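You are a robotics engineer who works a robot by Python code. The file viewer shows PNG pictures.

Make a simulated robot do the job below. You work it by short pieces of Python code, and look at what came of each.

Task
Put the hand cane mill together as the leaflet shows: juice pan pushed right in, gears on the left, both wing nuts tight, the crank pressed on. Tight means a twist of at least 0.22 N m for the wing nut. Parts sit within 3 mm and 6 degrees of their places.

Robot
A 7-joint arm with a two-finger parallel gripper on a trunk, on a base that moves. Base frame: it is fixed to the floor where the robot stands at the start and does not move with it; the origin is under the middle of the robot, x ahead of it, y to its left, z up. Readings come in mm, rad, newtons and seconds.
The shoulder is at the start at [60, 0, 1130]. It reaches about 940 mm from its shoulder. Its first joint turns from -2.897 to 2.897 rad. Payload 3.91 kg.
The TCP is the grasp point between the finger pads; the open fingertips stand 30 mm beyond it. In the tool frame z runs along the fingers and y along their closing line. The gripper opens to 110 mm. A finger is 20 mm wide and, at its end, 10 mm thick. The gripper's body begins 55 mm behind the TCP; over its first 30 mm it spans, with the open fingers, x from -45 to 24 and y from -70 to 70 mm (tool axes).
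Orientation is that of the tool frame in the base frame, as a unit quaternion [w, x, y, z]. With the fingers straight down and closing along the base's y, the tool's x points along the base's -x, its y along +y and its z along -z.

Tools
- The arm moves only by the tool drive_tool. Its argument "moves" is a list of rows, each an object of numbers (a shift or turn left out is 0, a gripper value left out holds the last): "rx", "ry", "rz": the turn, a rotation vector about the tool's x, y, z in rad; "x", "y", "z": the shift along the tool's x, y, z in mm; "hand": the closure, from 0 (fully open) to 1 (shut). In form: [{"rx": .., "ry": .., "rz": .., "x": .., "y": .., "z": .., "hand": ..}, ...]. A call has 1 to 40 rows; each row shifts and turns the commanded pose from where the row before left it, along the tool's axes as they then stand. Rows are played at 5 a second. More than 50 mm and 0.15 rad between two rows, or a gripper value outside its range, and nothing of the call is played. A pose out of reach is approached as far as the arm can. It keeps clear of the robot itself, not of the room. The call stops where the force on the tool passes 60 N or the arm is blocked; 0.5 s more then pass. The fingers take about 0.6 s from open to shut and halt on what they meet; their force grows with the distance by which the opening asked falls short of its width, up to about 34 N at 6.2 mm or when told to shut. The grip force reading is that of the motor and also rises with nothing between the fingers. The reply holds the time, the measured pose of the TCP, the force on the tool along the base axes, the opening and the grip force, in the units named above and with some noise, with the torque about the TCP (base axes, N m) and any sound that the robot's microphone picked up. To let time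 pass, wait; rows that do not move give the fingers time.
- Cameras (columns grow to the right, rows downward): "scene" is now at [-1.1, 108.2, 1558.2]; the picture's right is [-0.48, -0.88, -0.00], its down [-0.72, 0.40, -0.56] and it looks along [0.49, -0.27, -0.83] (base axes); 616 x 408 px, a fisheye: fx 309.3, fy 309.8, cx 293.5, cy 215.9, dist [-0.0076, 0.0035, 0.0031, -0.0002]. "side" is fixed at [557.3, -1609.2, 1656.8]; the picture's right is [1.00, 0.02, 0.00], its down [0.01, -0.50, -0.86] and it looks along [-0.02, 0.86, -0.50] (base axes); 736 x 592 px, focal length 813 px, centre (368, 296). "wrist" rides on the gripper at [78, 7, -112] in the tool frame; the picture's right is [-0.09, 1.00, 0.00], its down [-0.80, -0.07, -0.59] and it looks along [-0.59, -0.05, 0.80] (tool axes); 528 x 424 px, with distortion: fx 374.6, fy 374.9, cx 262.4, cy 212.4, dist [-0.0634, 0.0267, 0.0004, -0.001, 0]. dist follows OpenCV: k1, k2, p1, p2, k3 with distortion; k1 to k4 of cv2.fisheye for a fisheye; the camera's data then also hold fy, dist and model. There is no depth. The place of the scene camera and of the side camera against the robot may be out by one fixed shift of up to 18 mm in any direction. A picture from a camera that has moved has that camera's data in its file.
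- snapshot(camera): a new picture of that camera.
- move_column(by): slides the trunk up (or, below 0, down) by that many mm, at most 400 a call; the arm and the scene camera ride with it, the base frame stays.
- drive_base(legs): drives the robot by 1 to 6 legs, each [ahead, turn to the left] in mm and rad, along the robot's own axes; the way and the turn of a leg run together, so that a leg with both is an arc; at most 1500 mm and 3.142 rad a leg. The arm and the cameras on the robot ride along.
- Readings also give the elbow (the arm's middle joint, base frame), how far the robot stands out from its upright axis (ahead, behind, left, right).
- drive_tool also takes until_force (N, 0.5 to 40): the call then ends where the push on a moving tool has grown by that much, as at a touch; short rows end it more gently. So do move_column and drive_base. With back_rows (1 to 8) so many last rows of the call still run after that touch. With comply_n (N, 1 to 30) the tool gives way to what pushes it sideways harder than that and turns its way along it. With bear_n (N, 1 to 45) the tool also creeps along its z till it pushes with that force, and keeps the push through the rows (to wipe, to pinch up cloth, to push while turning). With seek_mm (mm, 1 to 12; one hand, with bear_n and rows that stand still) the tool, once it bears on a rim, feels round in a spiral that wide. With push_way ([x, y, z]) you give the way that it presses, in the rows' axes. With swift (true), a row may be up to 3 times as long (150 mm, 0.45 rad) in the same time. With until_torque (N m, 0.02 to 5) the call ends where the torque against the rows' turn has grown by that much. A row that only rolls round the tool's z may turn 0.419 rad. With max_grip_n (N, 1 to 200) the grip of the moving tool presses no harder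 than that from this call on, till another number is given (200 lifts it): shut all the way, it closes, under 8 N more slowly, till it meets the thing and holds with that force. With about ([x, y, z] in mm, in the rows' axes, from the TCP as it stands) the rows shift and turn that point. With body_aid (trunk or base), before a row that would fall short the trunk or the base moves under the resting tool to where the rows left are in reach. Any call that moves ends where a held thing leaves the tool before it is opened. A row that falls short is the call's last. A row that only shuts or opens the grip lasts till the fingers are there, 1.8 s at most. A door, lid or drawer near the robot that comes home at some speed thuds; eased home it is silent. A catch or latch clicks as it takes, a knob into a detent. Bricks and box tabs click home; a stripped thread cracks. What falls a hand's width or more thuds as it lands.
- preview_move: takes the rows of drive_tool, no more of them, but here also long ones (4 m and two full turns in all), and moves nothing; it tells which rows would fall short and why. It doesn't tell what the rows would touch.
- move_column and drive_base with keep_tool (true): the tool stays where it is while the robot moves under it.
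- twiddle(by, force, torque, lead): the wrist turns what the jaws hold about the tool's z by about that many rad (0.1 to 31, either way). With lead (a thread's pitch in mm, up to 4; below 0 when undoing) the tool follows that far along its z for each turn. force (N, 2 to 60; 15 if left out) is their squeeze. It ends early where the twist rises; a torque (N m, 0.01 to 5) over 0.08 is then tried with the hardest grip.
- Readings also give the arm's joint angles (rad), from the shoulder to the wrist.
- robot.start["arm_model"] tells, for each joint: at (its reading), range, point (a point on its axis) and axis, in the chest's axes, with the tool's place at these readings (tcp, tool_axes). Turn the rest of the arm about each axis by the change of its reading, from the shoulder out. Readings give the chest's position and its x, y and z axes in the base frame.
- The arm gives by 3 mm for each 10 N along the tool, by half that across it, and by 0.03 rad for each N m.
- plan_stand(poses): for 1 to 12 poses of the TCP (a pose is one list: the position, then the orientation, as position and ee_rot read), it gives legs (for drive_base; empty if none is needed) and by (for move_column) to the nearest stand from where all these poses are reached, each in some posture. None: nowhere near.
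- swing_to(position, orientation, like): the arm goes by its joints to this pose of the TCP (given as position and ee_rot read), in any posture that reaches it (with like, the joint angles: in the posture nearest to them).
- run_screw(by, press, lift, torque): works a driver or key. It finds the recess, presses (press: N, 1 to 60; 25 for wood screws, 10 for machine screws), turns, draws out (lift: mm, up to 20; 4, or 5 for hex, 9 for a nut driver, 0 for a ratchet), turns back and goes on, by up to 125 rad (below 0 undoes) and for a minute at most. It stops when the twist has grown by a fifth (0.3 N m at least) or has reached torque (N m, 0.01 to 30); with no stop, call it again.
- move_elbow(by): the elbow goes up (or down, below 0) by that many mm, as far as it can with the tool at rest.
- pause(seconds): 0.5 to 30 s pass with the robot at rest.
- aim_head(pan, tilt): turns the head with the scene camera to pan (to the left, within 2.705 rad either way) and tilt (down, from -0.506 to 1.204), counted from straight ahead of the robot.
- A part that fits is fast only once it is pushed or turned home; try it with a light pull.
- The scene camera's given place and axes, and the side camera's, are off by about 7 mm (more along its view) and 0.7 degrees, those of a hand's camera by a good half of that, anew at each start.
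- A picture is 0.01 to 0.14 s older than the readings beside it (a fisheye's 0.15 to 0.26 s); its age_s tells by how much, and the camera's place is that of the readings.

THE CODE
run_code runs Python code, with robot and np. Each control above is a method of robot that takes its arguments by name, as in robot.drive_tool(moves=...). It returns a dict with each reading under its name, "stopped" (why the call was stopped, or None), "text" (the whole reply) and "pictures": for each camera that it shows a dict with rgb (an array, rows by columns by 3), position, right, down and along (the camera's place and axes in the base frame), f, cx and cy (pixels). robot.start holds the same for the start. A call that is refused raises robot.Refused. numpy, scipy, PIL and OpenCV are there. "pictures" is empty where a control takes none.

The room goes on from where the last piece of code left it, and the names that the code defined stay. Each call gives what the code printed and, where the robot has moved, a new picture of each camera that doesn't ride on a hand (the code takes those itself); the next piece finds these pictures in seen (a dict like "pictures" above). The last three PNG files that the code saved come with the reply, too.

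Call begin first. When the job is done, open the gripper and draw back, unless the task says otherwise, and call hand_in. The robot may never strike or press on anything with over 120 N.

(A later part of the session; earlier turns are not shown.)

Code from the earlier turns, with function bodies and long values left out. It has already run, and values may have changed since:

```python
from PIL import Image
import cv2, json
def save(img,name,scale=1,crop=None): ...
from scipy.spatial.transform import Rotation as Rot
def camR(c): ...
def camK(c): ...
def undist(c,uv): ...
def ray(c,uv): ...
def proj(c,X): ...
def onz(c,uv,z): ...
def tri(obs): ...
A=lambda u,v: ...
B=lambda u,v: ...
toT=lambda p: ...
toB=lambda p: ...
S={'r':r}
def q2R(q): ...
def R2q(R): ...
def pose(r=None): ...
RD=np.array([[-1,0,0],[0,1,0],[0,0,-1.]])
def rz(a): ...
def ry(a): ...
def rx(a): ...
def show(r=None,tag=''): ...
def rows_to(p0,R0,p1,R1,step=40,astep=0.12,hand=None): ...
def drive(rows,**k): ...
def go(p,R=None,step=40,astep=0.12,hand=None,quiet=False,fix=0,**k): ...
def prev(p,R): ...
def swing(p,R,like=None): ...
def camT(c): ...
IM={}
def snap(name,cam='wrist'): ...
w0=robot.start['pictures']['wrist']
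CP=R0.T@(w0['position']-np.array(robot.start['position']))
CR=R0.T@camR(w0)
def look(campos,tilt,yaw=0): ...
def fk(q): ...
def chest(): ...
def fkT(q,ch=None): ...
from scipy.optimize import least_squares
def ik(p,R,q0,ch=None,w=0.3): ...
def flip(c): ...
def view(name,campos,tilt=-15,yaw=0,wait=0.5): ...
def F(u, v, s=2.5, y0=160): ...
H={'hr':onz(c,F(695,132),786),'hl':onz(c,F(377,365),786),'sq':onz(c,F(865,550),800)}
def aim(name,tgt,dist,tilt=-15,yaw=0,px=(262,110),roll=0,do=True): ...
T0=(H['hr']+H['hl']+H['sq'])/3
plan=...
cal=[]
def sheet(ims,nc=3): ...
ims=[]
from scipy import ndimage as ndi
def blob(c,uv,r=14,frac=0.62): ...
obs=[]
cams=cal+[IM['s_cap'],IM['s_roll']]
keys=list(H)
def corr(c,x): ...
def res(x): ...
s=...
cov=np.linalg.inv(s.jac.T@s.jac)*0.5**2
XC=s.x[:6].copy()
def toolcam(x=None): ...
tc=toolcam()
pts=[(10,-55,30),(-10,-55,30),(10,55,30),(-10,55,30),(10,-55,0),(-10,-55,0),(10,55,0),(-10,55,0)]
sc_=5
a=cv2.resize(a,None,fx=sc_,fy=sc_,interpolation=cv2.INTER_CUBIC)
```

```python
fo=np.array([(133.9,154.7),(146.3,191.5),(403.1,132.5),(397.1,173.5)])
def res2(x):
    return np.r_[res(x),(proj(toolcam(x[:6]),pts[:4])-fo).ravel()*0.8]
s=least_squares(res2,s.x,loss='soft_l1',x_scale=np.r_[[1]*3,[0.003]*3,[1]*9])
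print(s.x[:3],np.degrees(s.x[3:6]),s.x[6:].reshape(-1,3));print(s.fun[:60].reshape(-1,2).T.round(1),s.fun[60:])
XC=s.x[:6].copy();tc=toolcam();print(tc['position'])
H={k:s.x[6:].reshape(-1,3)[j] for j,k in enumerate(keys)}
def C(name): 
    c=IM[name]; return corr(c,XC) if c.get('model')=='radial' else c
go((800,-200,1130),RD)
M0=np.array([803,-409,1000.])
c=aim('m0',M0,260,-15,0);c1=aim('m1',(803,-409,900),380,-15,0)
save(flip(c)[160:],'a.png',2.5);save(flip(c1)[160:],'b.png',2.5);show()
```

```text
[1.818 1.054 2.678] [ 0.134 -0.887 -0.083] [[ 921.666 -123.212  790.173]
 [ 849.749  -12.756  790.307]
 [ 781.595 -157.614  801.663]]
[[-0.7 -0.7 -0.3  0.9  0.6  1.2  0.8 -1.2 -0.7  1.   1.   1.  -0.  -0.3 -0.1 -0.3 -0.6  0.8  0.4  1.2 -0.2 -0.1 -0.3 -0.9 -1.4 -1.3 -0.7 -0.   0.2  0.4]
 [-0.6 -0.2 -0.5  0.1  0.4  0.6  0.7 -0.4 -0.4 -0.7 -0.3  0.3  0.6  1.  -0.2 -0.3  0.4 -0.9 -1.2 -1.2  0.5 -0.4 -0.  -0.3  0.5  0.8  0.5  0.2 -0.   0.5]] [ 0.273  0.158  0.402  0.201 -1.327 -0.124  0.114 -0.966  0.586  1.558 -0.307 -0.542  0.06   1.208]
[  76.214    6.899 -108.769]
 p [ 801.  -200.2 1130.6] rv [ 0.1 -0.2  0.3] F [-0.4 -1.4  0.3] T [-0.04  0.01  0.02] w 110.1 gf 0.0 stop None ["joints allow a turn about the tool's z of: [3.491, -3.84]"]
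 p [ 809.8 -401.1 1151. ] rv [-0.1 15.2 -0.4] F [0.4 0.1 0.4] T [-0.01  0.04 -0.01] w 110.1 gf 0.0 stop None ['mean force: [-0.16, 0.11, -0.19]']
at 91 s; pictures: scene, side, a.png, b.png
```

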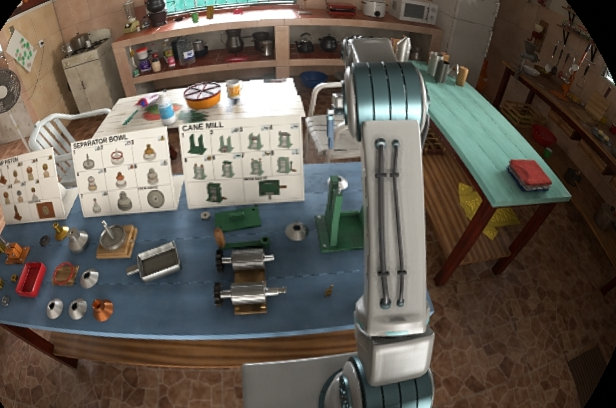

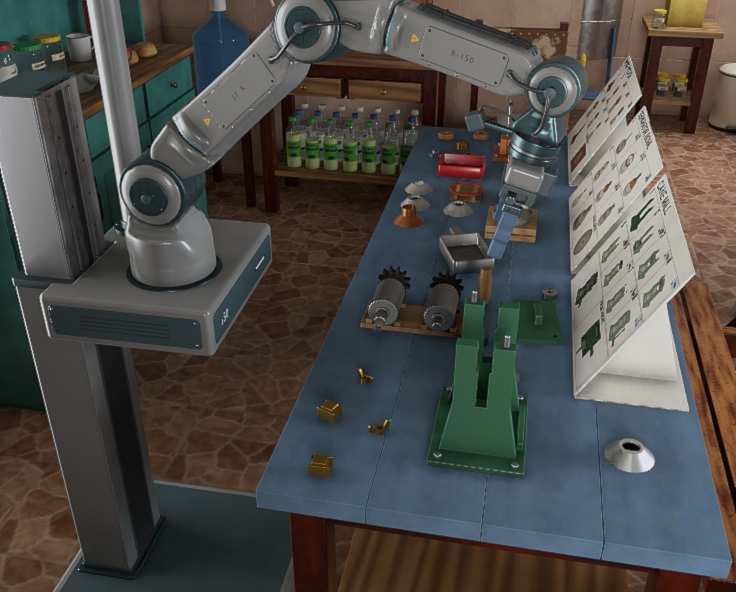

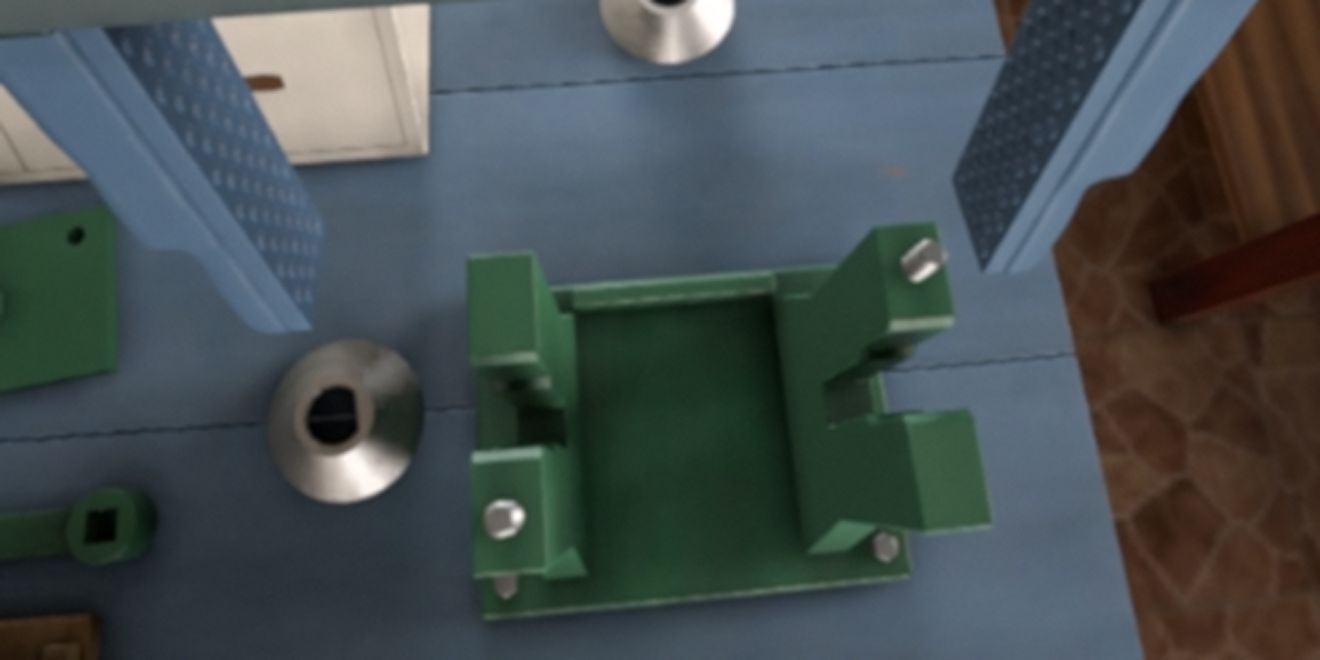

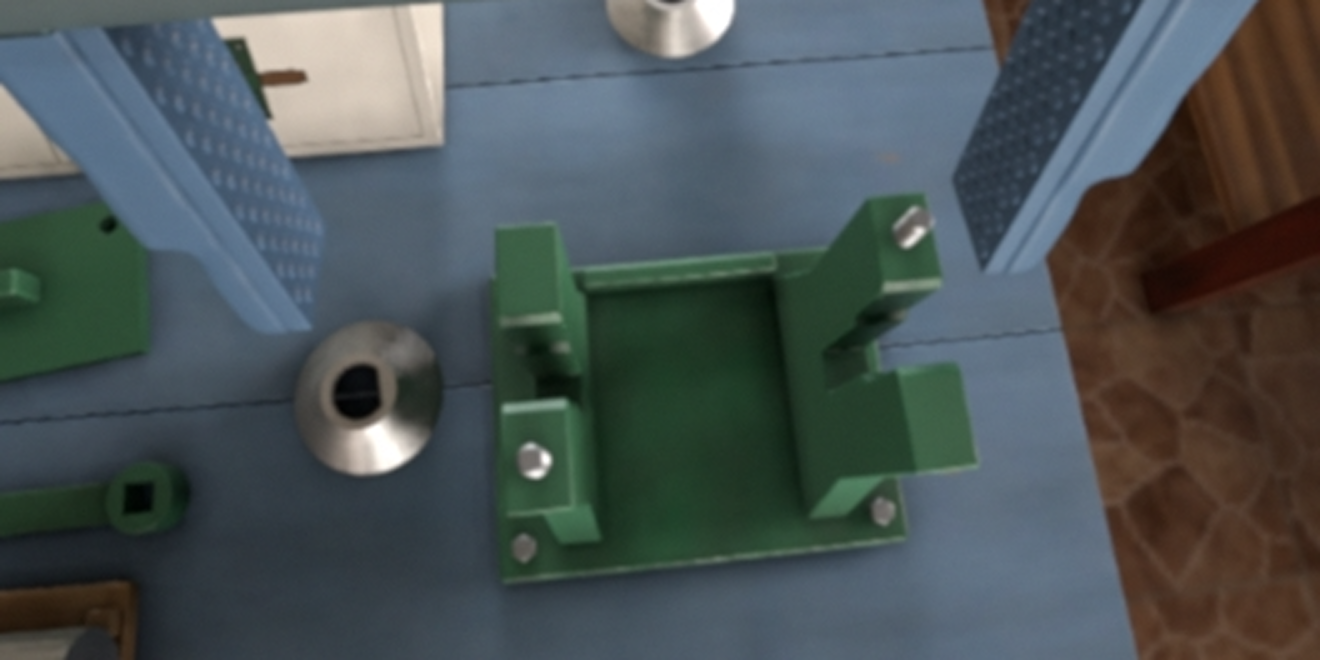

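```python
def ortho(c,o,ex,ey,xr,yr,s=6,grid=10,lab=True,gain=1.0):
    # picture of plane o+a*ex+b*ey ; a to the right, b upward
    xs=np.linspace(xr[0],xr[1],int(abs(xr[1]-xr[0])*s)+1);ys=np.linspace(yr[1],yr[0],int(abs(yr[1]-yr[0])*s)+1)
    Xg,Yg=np.meshgrid(xs,ys);Pn=np.array(o,float)+Xg[...,None]*np.array(ex,float)+Yg[...,None]*np.array(ey,float)
    Y=(Pn.reshape(-1,3)-c['position'])@camR(c);x=Y[:,0]/Y[:,2];y=Y[:,1]/Y[:,2];r2=x*x+y*y
    if c.get('model')=='radial':
        k1,k2,p1,p2,k3=c['dist'];f=1+k1*r2+k2*r2*r2
        x,y=x*f+2*p1*x*y+p2*(r2+2*x*x),y*f+p1*(r2+2*y*y)+2*p2*x*y
    elif c.get('model')=='fisheye':
        rr=np.sqrt(r2)+1e-9;t=np.arctan(rr);k=c['dist'];td=t*(1+k[0]*t**2+k[1]*t**4+k[2]*t**6+k[3]*t**8);x,y=x*td/rr,y*td/rr
    mu=(c['f']*x+c['cx']).reshape(Xg.shape).astype(np.float32);mv=(c.get('fy',c['f'])*y+c['cy']).reshape(Xg.shape).astype(np.float32)
    a=cv2.remap(c['rgb'],mu,mv,cv2.INTER_CUBIC)
    if gain!=1: a=(255*(a/255.)**(1/gain)).astype(np.uint8)
    if grid:
        b=a.copy()
        for g in np.arange(np.ceil(min(xr)/grid)*grid,max(xr)+.01,grid):
            i=int(round(abs(g-xr[0])*s));cv2.line(b,(i,0),(i,a.shape[0]),(255,255,0),1)
        for g in np.arange(np.ceil(min(yr)/grid)*grid,max(yr)+.01,grid):
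            i=int(round(abs(yr[1]-g)*s));cv2.line(b,(0,i),(a.shape[1],i),(255,255,0),1)
        a=cv2.addWeighted(a,0.75,b,0.25,0)
        if lab:
            st=grid if grid*s>=38 else grid*2
            for g in np.arange(np.ceil(min(xr)/st)*st,max(xr)+.01,st): cv2.putText(a,'%g'%g,(int(abs(g-xr[0])*s)-14,12),0,0.38,(255,255,255),1,cv2.LINE_AA)
            for g in np.arange(np.ceil(min(yr)/st)*st,max(yr)+.01,st): cv2.putText(a,'%g'%g,(0,int(abs(yr[1]-g)*s)+4),0,0.38,(255,255,255),1,cv2.LINE_AA)
    return a
def top(c,z,ur,vr,**k): return ortho(c,(0,0,z),(0,1,0),(1,0,0),(vr[1],vr[0]),ur,**k)
def put(a,n): Image.fromarray(a).save(n)
aim('m2',(803,-351,995),200,-15,0,px=(262,100))
aim('m3',(803,-466,995),200,-15,0,px=(262,100))
aim('m4',(803,-409,995),240,25,0,px=(262,100))
aim('m5',(803,-409,900),380,25,0,px=(262,120))
aim('m6',(803,-409,960),300,25,-90,px=(262,120))
save(sheet([flip(IM[n])[160:] for n in ('m2','m3')],1),'a.png',2.2)
save(sheet([flip(IM[n])[160:] for n in ('m4','m5')],1),'b.png',2.2)
save(flip(IM['m6'])[160:],'c.png',2.5);show()
```

```text
p [ 807.  -305.2 1094.6] rv [-19.7 -20.1 -88.3] F [ 0.4  0.3 -0.1] T [-0.01  0.02  0.02] w 110.1 gf 0.1 stop None ['mean force: [-0.32, 0.13, -0.29]']
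at 102 s; pictures: scene, side, a.png, b.png, c.png
```

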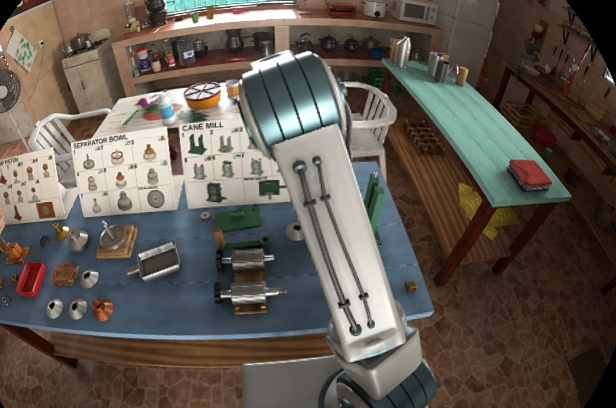

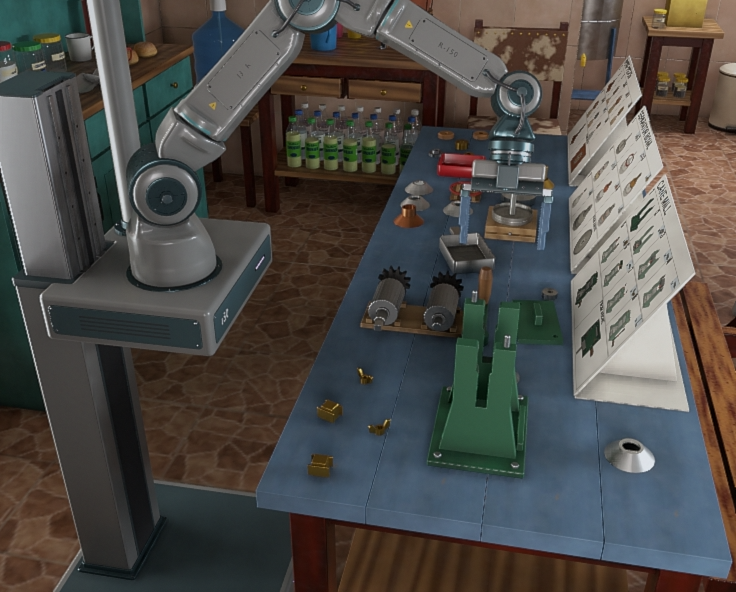

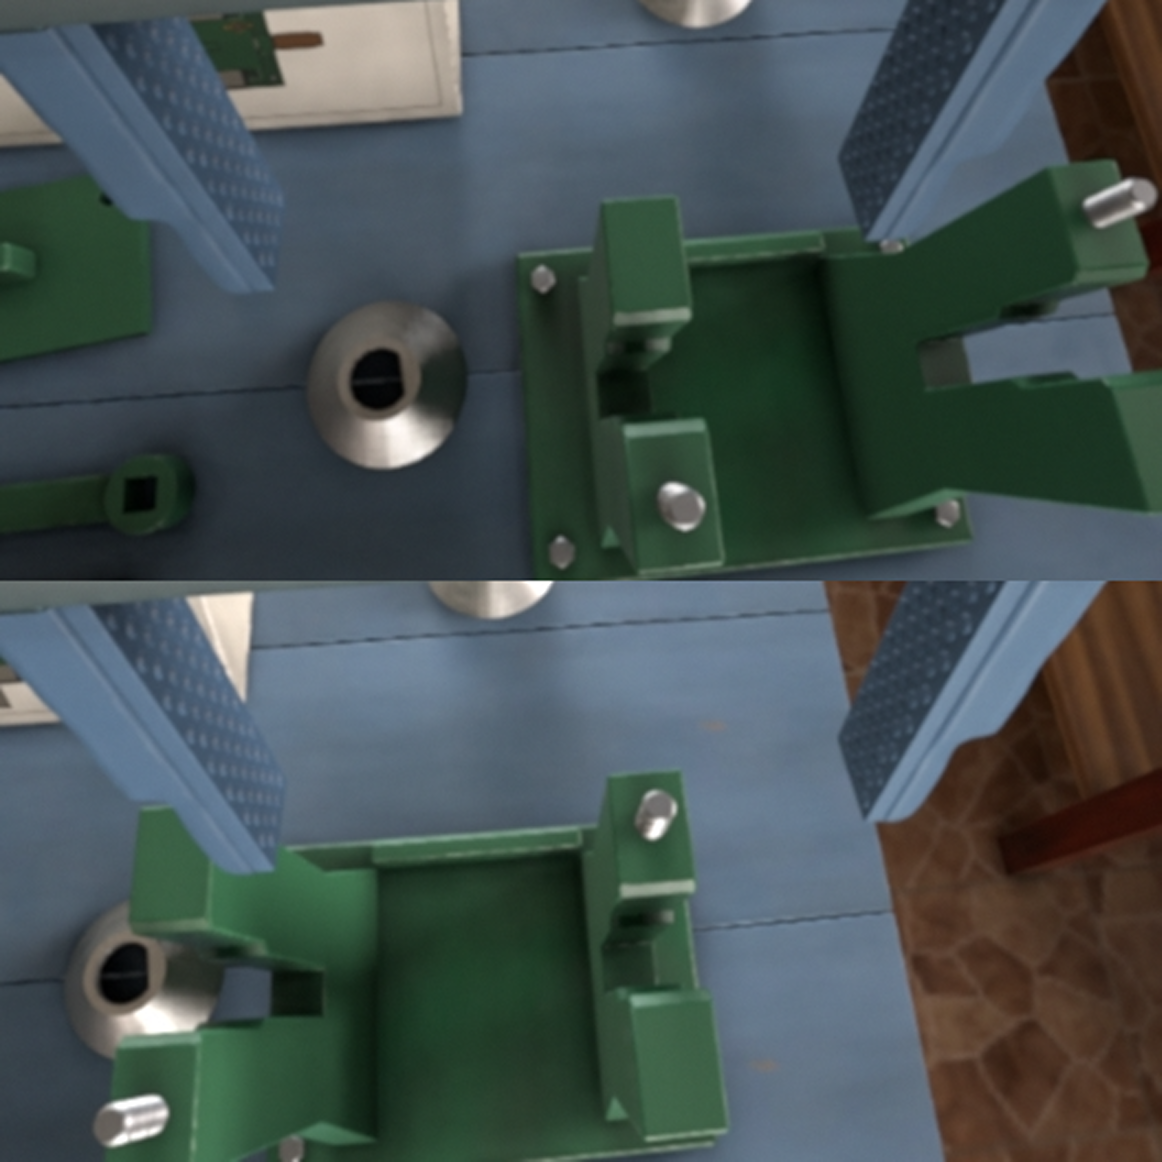

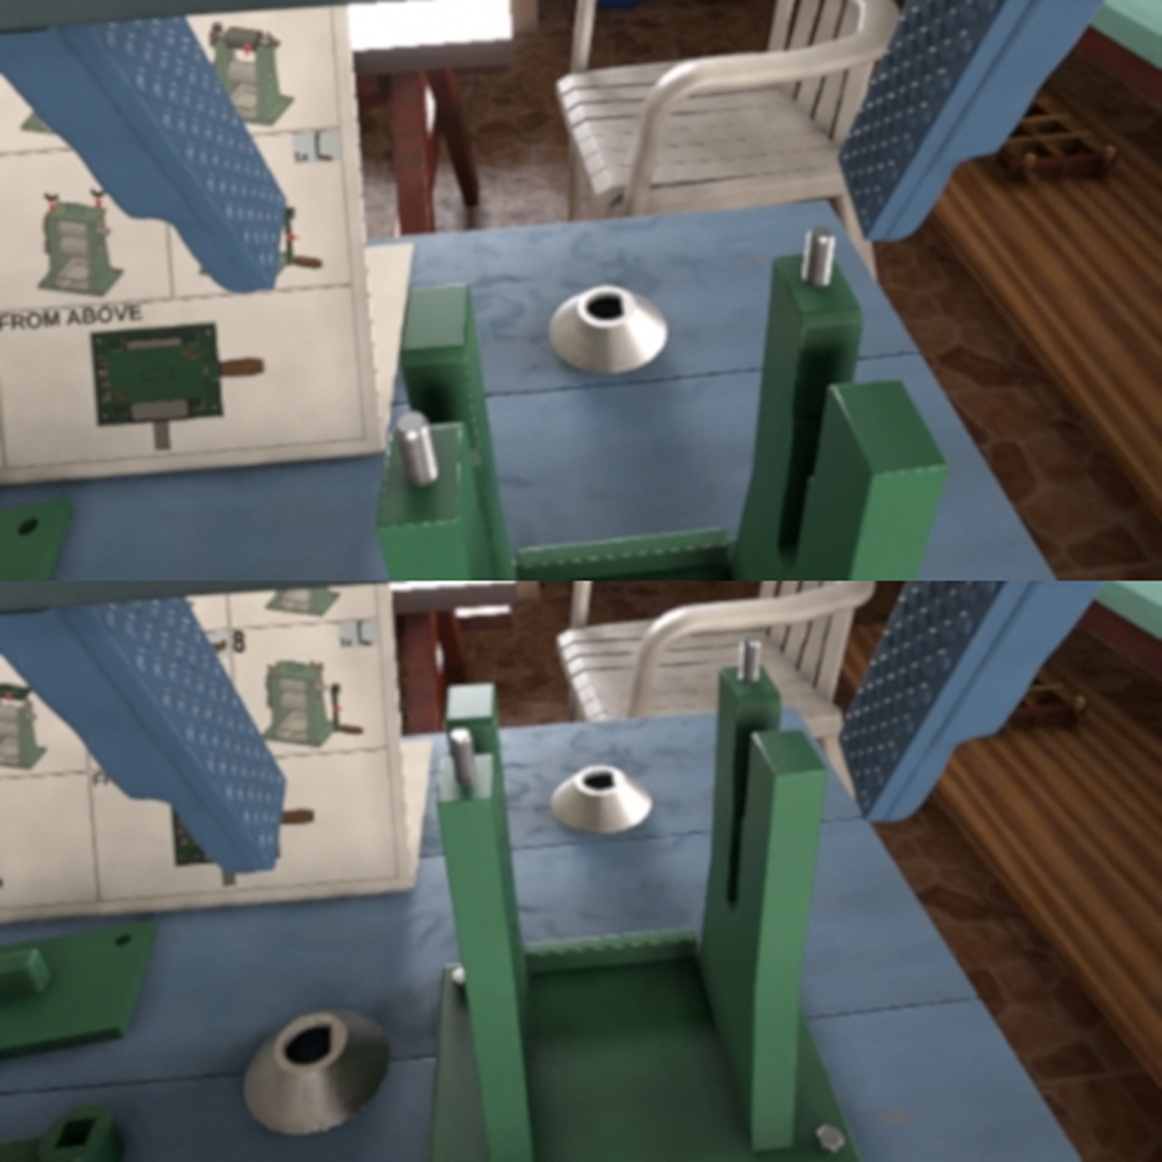

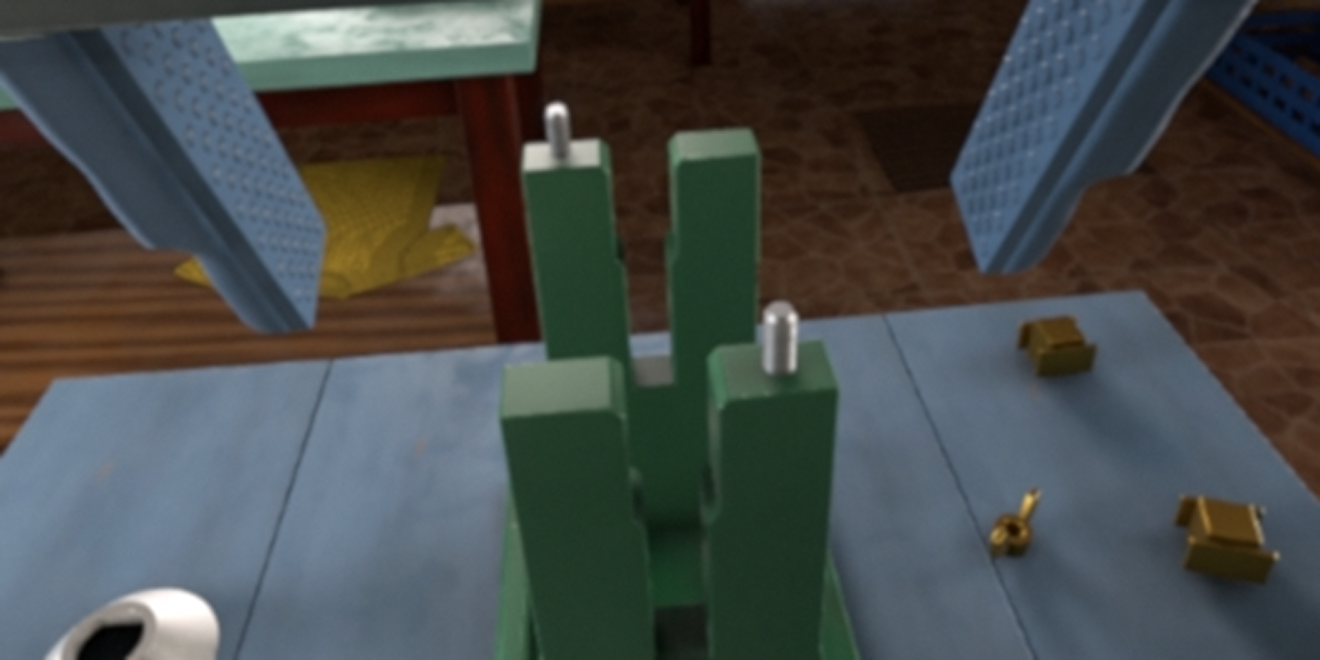

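```python
G=lambda u,v:F(u,v%580.8 if v>580.8 else v,2.2)
def T(*a): 
    X,e=tri([(C(n),np.array(uv)) for n,uv in a]);return X.round(1),e
print('studL',T(('m2',G(683,508)),('m3',G(112,1126)),('m4',G(412,422)),('m5',G(459,735)),('m6',F(779,310)),('m0',F(502,520))))
print('studR',T(('m2',G(1140,193)),('m3',G(659,803)),('m4',G(820,234)),('m5',G(750,643)),('m6',F(556,105)),('m0',F(930,252))))
print('LB outer',T(('m2',G(602,200)),('m3',G(140,808)),('m4',G(411,287)),('m5',G(449,686)),('m6',F(502,418)),('m0',F(468,256))))
print('LB inner',T(('m2',G(677,197)),('m4',G(469,285)),('m5',G(494,684)),('m6',F(504,367)),('m0',F(533,253))))
print('RF outer',T(('m3',G(727,1132)),('m4',G(946,464)),('m5',G(825,769)),('m6',F(752,128)),('m0',F(992,526))))
print('RF inner',T(('m3',G(645,1139)),('m4',G(873,473)),('m5',G(778,773)),('m6',F(760,156)),('m0',F(924,531))))
print('RB outer',T(('m2',G(1114,160)),('m3',G(681,770)),('m0',F(936,222)),('m6',F(524,143))))
print('RB inner',T(('m2',G(1053,167)),('m3',G(607,775)),('m4',G(773,258)),('m5',G(718,669)),('m0',F(876,228)),('m6',F(523,171))))
print('base FR',T(('m2',G(972,541)),('m0',F(912,574)),('m1',F(906,538))))
print('wall R foot',T(('m2',G(868,517)),('m0',F(808,553)),('m5',G(751,1149))))
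print('stop R top',T(('m2',G(822,233)),('m3',G(580,829)),('m4',G(724,530)),('m5',G(696,931))))
print('slot R bottom back inner',T(('m2',G(917,342)),('m0',F(823,385)),('m6',F(634,385))))
```

```text
studL (array([ 775.4, -367.5, 1010.9]), [4.0, 2.1, 0.6, 0.3, 1.2, 1.9])
studR (array([ 832.3, -486. , 1011.2]), [1.4, 3.1, 0.8, 1.5, 1.5, 0.4])
LB outer (array([ 845.8, -358.5,  992.8]), [2.6, 0.6, 0.7, 0.9, 0.7, 0.4])
LB inner (array([ 845.7, -377.3,  992.1]), [2.1, 0.4, 1.5, 0.8, 0.4])
RF outer (array([ 761.2, -495. ,  993.2]), [3.1, 0.7, 1.6, 1.0, 0.6])
RF inner (array([ 761.6, -476.9,  992.3]), [2.9, 1.0, 3.0, 1.7, 0.2])
RB outer (array([ 845.4, -494.9,  993.6]), [0.3, 1.2, 1.1, 0.2])
RB inner (array([ 845.2, -477. ,  992.4]), [1.5, 3.1, 0.7, 0.7, 1.0, 0.4])
base FR (array([ 728.5, -528.9,  786.4]), [0.6, 1.0, 0.5])
wall R foot (array([ 744. , -479.5,  795.3]), [0.1, 0.5, 0.5])
stop R top (array([ 871.9, -478.4,  806.6]), [0.1, 1.3, 0.8, 1.6])
slot R bottom back inner (array([ 810.9, -478.5,  885.2]), [0.6, 0.4, 0.1])
at 102 s; pictures: none, as the robot has not moved
```

```python
put(sheet([top(C(n),992.5,(750,860),(-505,-345),s=4) for n in ('m0','m1','m2','m3','m4','m6')],2),'a.png')
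for n in ('m0','m1','m2','m3','m4','m5','m6'):
    c=IM[n];p,R=c['tool'];print(n,(R.T@(c['position']-p)).round(1),np.degrees(Rot.from_matrix(CR.T@R.T@camR(c)).as_rotvec()).round(2),c['age_s'])
```

```text
m0 [  79.2    7.2 -111.3] [-0.24 -0.12  0.09] 0.028
m1 [  79.7    6.4 -112.5] [-0.18  0.05  0.02] 0.028
m2 [  78.5    6.6 -112.7] [-0.16  0.01 -0.05] 0.028
m3 [  76.9    8.1 -110.3] [-0.08  0.    0.23] 0.029
m4 [  77.6    6.7 -111. ] [-0.16 -0.16  0.08] 0.029
m5 [  78.7    7.1 -112.6] [-0.19 -0.09  0.05] 0.03
m6 [  78.5    7.8 -110.7] [-0.16 -0.01  0.04] 0.031
at 102 s; pictures: a.png
```

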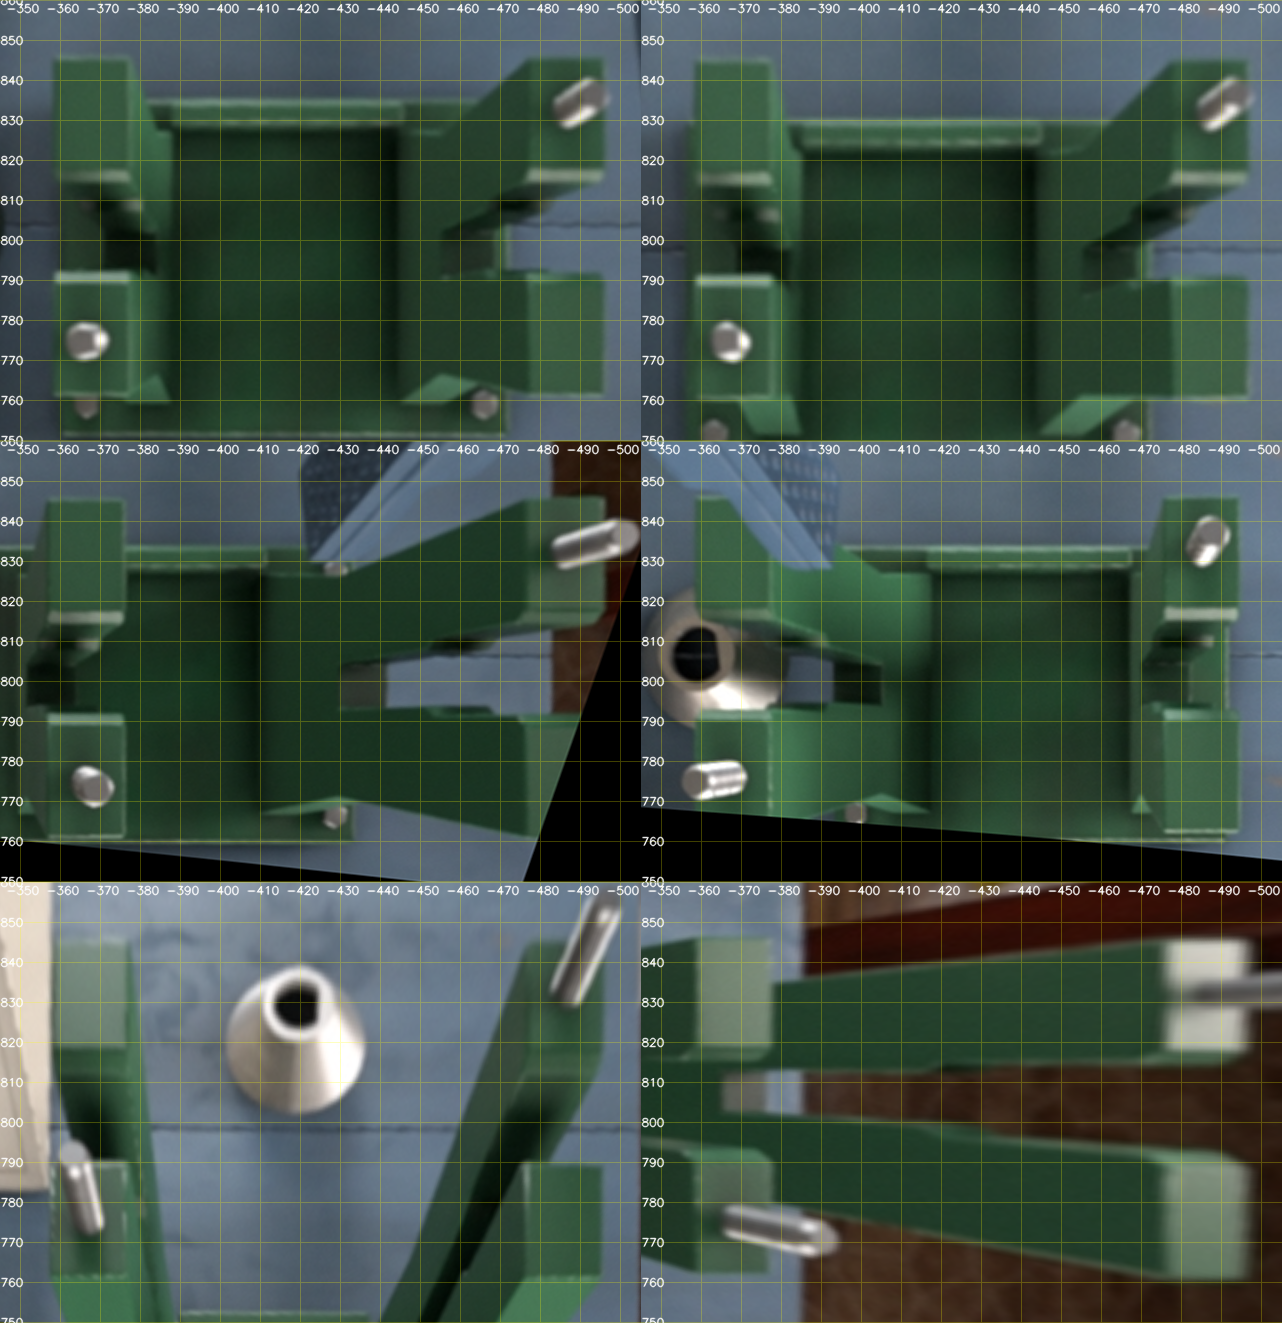

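```python
names=[n for n in IM if IM[n].get('model')=='radial']
CPs=np.array([IM[n]['tool'][1].T@(IM[n]['position']-IM[n]['tool'][0]) for n in names[1:]])
CRm=Rot.from_matrix([IM[n]['tool'][1].T@camR(IM[n]) for n in names[1:]])
print(CPs.mean(0),CPs.std(0));CP=CPs.mean(0);CR=CRm.mean().as_matrix();print(np.degrees((CRm.mean().inv()*CRm).as_rotvec()).std(0))
r=robot.snapshot(camera='wrist');print(r.keys());print(r['text'])
PT=[[('m2',G(683,508)),('m3',G(112,1126)),('m4',G(412,422)),('m5',G(459,735)),('m6',F(779,310)),('m0',F(502,520))],
[('m2',G(1140,193)),('m3',G(659,803)),('m4',G(820,234)),('m5',G(750,643)),('m6',F(556,105)),('m0',F(930,252))],
[('m2',G(602,200)),('m3',G(140,808)),('m4',G(411,287)),('m5',G(449,686)),('m6',F(502,418)),('m0',F(468,256))],
[('m2',G(677,197)),('m4',G(469,285)),('m5',G(494,684)),('m6',F(504,367)),('m0',F(533,253))],
[('m3',G(727,1132)),('m4',G(946,464)),('m5',G(825,769)),('m6',F(752,128)),('m0',F(992,526))],
[('m3',G(645,1139)),('m4',G(873,473)),('m5',G(778,773)),('m6',F(760,156)),('m0',F(924,531))],
[('m2',G(1053,167)),('m3',G(607,775)),('m4',G(773,258)),('m5',G(718,669)),('m0',F(876,228)),('m6',F(523,171))],
[('m2',G(822,233)),('m3',G(580,829)),('m4',G(724,530)),('m5',G(696,931))]]
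obs2=obs+[(IM[n],3+j,np.array(uv)) for j,l in enumerate(PT) for n,uv in l]
X0=np.concatenate([H[k] for k in keys]+[T(*l)[0] for l in PT])
def mix(c,a):
    p,R=c['tool'];d=dict(c);d['position']=(1-a)*c['position']+a*(p+R@CP)
    R1=camR(c);R2=R@CR;Rm=R1@Rot.from_rotvec(a*Rot.from_matrix(R1.T@R2).as_rotvec()).as_matrix()
    d['right'],d['down'],d['along']=Rm.T;return d
for a in (0,0.5,1):
    ob=[(mix(c,a),j,b) for c,j,b in obs2]
    def res3(x):
        X=x[6:].reshape(-1,3)
        return np.r_[np.concatenate([proj(corr(c,x),X[j])[0]-b for c,j,b in ob]),x[:3]/4,x[3:6]/0.007,(proj(toolcam(x[:6]),pts[:4])-fo).ravel()]
    s=least_squares(res3,np.r_[XC,X0],x_scale=np.r_[[1]*3,[0.003]*3,[1]*len(X0)])
    print(a,s.x[:3],np.degrees(s.x[3:6]),'rms',np.sqrt((s.fun[:60]**2).mean()),np.sqrt((s.fun[60:-14]**2).mean()),s.fun[-8:]);print(s.x[6:].reshape(-1,3).T.round(1))
    S['fit%g'%a]=s.x
```

```text
[  78.195    6.999 -110.825] [1.249 0.965 1.139]
[0.086 0.068 0.087]
dict_keys(['stopped', 'text', 'taken', 'pictures'])
taken
0 [-1.953  0.015  2.488] [ 0.013 -0.146 -0.261] rms 0.7161797572518737 0.7295815546607737 [ 0.433 -2.469  0.698  0.775 -0.287 -0.613 -0.29   1.248]
[[ 922.1  849.1  781.9  774.4  832.5  845.1  845.2  761.5  761.8  845.2  872.1]
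 [-122.6  -12.5 -158.3 -368.6 -486.4 -358.6 -377.4 -495.9 -477.8 -477.2 -476.9]
 [ 789.1  789.3  800.9 1010.1 1010.5  991.9  991.2  992.8  992.   992.3  807.3]]
0.5 [-1.677  0.589  1.869] [ 0.175 -0.214 -0.204] rms 0.45835040648107406 0.7392240982200514 [ 0.783 -2.37   1.     0.752 -1.195 -0.783 -1.003  0.984]
[[ 922.1  848.7  780.8  773.8  832.2  844.8  844.8  760.9  761.1  844.9  871.3]
 [-122.5  -11.6 -158.7 -368.3 -486.8 -358.5 -377.3 -496.2 -478.  -477.6 -477.2]
 [ 787.7  787.9  798.5 1009.8 1009.7  991.5  990.8  992.3  991.5  991.5  805.9]]
1 [-1.421  1.179  1.209] [ 0.34  -0.279 -0.144] rms 0.7896671623487557 0.9566562334794492 [ 1.185 -2.272  1.349  0.721 -2.118 -0.954 -1.728  0.707]
[[ 922.1  848.3  779.6  773.3  831.9  844.4  844.4  760.2  760.4  844.6  870.5]
 [-122.4  -10.6 -159.2 -368.1 -487.2 -358.3 -377.2 -496.5 -478.3 -477.9 -477.5]
 [ 786.3  786.3  796.1 1009.5 1008.9  991.   990.4  991.8  991.1  990.7  804.4]]
at 102 s; pictures: none, as the robot has not moved
```

```python
XC=S['fit0.5'][:6].copy();tc=toolcam()
def C(name):
    c=IM[name]; return corr(mix(c,0.5),XC) if c.get('model')=='radial' else c
go((700,-300,1120),RD)
p0,R0=pose();pc=p0.copy();Rc=R0.copy();L=[]
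rng=np.random.default_rng(0)
for i in range(14):
    d=rng.normal(size=3)*[15,15,5]*(1 if i<8 else 0.03)
    r=drive([dict(x=float(d[0]),y=float(d[1]),z=float(d[2]))]);pc=pc+Rc@d
    r1=r;S['r']=robot.pause(seconds=0.5)
    c=snap('t');p,R=pose();pf,Rf,_=fkT(S['r']['joint angles'])
    Rcam=camR(c)@CR.T;pcam=c['position']-Rcam@CP
    rv=lambda A:np.degrees(Rot.from_matrix(A@Rc.T).as_rotvec())
    L.append(np.r_[pose(r1)[0]-pc,p-pc,pf-pc,pcam-pc,rv(R),rv(Rf),rv(Rcam)])
L=np.array(L);print(L[:,:12].round(1));print(L.mean(0).reshape(-1,3),L.std(0).reshape(-1,3))
```

```text
p [ 699.8 -300.3 1119. ] rv [ 0.2  0.  -0.3] F [ 0.  -0.1 -0.2] T [-0.03 -0.01  0.01] w 110.1 gf 0.0 stop None ["joints allow a turn about the tool's z of: [3.142, -4.014]"]
[[ 0.3 -0.7  0.7  0.3 -0.6  0.6  1.3 -2.6 -0.3  0.7 -1.1  0. ]
 [ 1.9 -1.1 -0.3  1.8 -1.6 -0.4  1.  -3.2 -0.7  1.  -1.  -0.8]
 [ 0.9 -0.3 -1.4  0.3 -0.2 -1.1  0.3 -3.5  0.2  0.6 -1.5 -0.6]
 [-0.5 -0.7 -0.5 -0.2 -0.9 -0.8  0.3 -3.   0.9  0.8 -1.3  0.8]
 [-0.4 -0.8  1.7  0.1 -1.5  0.8 -0.3 -1.6  1.5  1.1 -1.6 -0.1]
 [-0.2 -0.5  0.3 -0.1 -0.3  0.2 -0.7 -1.5  1.4  0.2 -0.1  1.1]
 [-0.   1.2  1.1  0.1  1.   1.   0.2 -1.   0.8  1.   0.2  0.7]
 [-0.8  0.2  0.3 -0.5  0.4  0.1 -0.8  0.7  0.5  0.5  0.2  0.5]
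 [-0.2  0.3 -0.1 -0.1  0.3 -0.1 -0.4  0.7  0.4  0.8  0.2  0.4]
 [-1.2 -0.6  0.5 -1.2 -0.6  0.4 -0.4 -0.   0.4  0.4  0.5 -0.6]
 [ 0.5  1.  -0.3  0.4  1.  -0.2 -0.2  0.1  0.4  0.2 -0.4 -0.6]
 [ 0.6  0.9 -0.1  0.6  0.9  0.   0.1  0.4  0.5  0.4 -0.5 -0.5]
 [ 0.3  1.   0.1  0.3  1.   0.  -0.2  0.4  0.6  0.1 -0.4 -0.4]
 [ 0.2 -1.   0.3  0.2 -1.   0.3  0.1 -1.3  0.5  0.9 -1.7  0.3]]
[[ 0.09  -0.062  0.169]
 [ 0.147 -0.139  0.062]
 [ 0.014 -1.102  0.511]
 [ 0.625 -0.608  0.009]
 [-0.114 -0.01  -0.065]
 [-0.046  0.108 -0.293]
 [-0.004  0.096 -0.12 ]] [[0.736 0.782 0.711]
 [0.623 0.888 0.55 ]
 [0.572 1.461 0.552]
 [0.31  0.71  0.593]
 [0.    0.    0.056]
 [0.035 0.048 0.038]
 [0.042 0.037 0.04 ]]
at 121 s; pictures: scene, side
```

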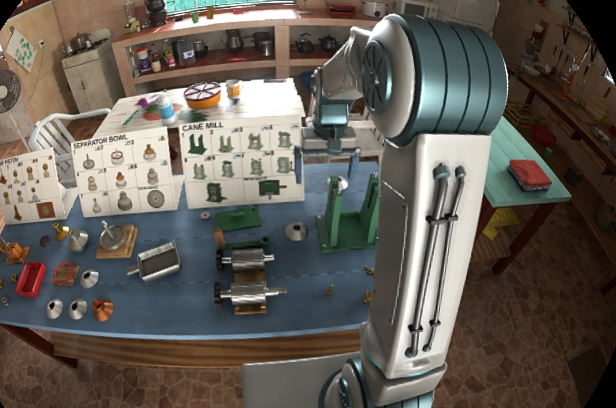

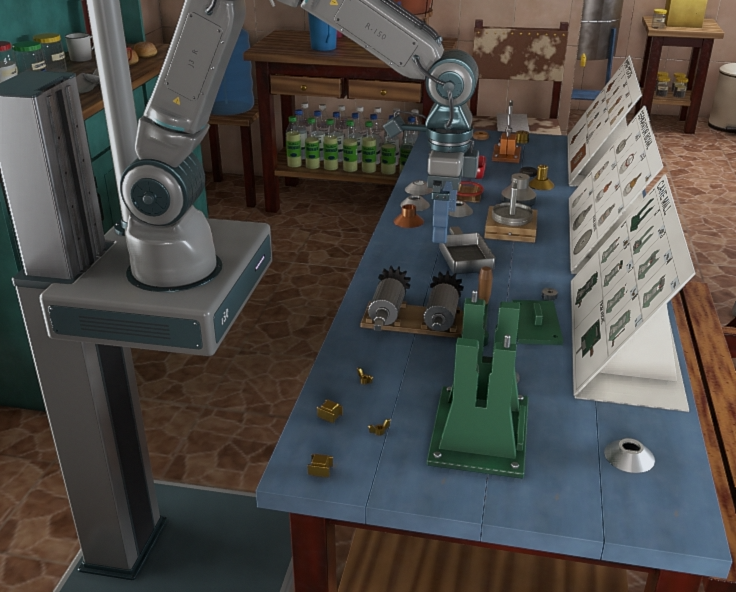

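```python
S['cp'],S['cR']=pc+L[:,3:6].mean(0),Rot.from_rotvec(np.radians([-0.05,0.05,-0.12])).as_matrix()@Rc;S['n']=4
def resync():
    S['cp'],S['cR']=pose();S['n']=1
def drive(rows,blend=True,**k):
    r=S['r']=robot.drive_tool(moves=rows,**k)
    special=any(a in k for a in ('comply_n','bear_n','about','body_aid'))
    if r['stopped'] or 'out of reach' in r['text'] or special: resync();return r
    p,R=S['cp'].copy(),S['cR'].copy();mv=0
    for w in rows:
        d=np.array([w.get(a,0) for a in 'xyz'],float);p=p+R@d;dv=[w.get(a,0) for a in ('rx','ry','rz')];R=R@Rot.from_rotvec(dv).as_matrix()
        mv+=np.linalg.norm(d)+300*np.linalg.norm(dv)
    pm,Rm=pose()
    if blend and np.linalg.norm(pm-p)>5: print('!! tracking off by',(pm-p).round(1))
    if blend and mv>0.2:
        S['n']=min(S['n']+1,3 if mv>150 else 6);a=1/S['n']
        p=p+a*(pm-p);R=R@Rot.from_rotvec(a*Rot.from_matrix(R.T@Rm).as_rotvec()).as_matrix()
    S['cp'],S['cR']=p,R;return r
def go(p,R=None,step=40,astep=0.12,hand=None,quiet=False,fix=0,blend=True,**k):
    if R is None: R=S['R']
    S['R']=R;p=np.array(p,float)
    rows=rows_to(S['cp'],S['cR'],p,R,step,astep,hand)
    while rows:
        r=drive(rows[:40],blend=blend,**k);rows=rows[40:]
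        if r['stopped'] or 'out of reach' in r['text']: break
    for i in range(fix):
        if S['r']['stopped'] or np.linalg.norm(S['cp']-p)>6: break
        drive(rows_to(S['cp'],S['cR'],p,R,step,astep),blend=blend)
    if not quiet: show()
    return S['r']
def show(r=None,tag=''):
    r=r or S['r'];p,R=pose(r)
    extra=[l for l in r['text'].split('\n') if l.split(':')[0] not in ('time','position','ee_rot','force','wrist_torque','grip_width','gripper_force','joint angles','elbow','trunk travel left (down, up)','robot x, y, heading','stands out','chest position','chest axes','head pan, tilt',"joints allow a turn about the tool's z of",'mean force')]
    f=r.get('mean force',r['force'])
    print(tag,'p',p.round(1),'cmd',S['cp'].round(1),'dR',np.degrees(Rot.from_matrix(R@S['R'].T).as_rotvec()).round(1),'F',toT(f).round(1),'T',toT(r['wrist_torque']).round(2),'w',r['grip_width'],'gf',r['gripper_force'],r['stopped'] or '',extra if extra else '')
def wait(t=0.6):
    S['r']=robot.pause(seconds=t);return toT(S['r']['mean force'])
def snap(name,cam='wrist'):
    r=robot.snapshot(camera=cam);c=camT(r['pictures'][cam]);p,R=pose()
    if np.linalg.norm(p-S['cp'])<2.5:
        p=(p+S['cp'])/2;R=R@Rot.from_rotvec(0.5*Rot.from_matrix(R.T@S['cR']).as_rotvec()).as_matrix()
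    c['tool']=(p,R);IM[name]=c;return c
def C(name):
    c=IM[name]; return corr(mix(c,0.6),XC) if c.get('model')=='radial' else c
def hand(h,**k):
    r=drive([dict(hand=h)],**k);return r
def W(w): return float(np.clip(1-w/110,0,1))
MU,MV,MZ=803.0,-427.4,991.5
sidev=lambda c,v,ur,zr,**k: ortho(c,(0,v,0),(1,0,0),(0,0,1),ur,zr,**k)
put(np.hstack([sidev(C('m6'),-358.5,(750,860),(870,1015),s=6,gain=1.5),sidev(C('m6'),-477.5,(750,860),(870,1015),s=6,gain=1.5)]),'a.png')
go((700,0,1080),RD)
aim('p0',(715,185,810),300,0,0);aim('p1',(715,185,810),300,10,60);aim('p2',(715,185,810),300,5,-45)
save(sheet([flip(IM[n])[160:] for n in ('p0','p1','p2')],1),'b.png',2)
```

```text
p [ 700.     1.2 1080.1] cmd [ 700.     0.4 1080. ] dR [0.  0.  0.3] F [-0.6  0.6 -0.7] T [ 0.01  0.01 -0.01] w 110.1 gf 0.1
at 132 s; pictures: scene, side, a.png, b.png
```

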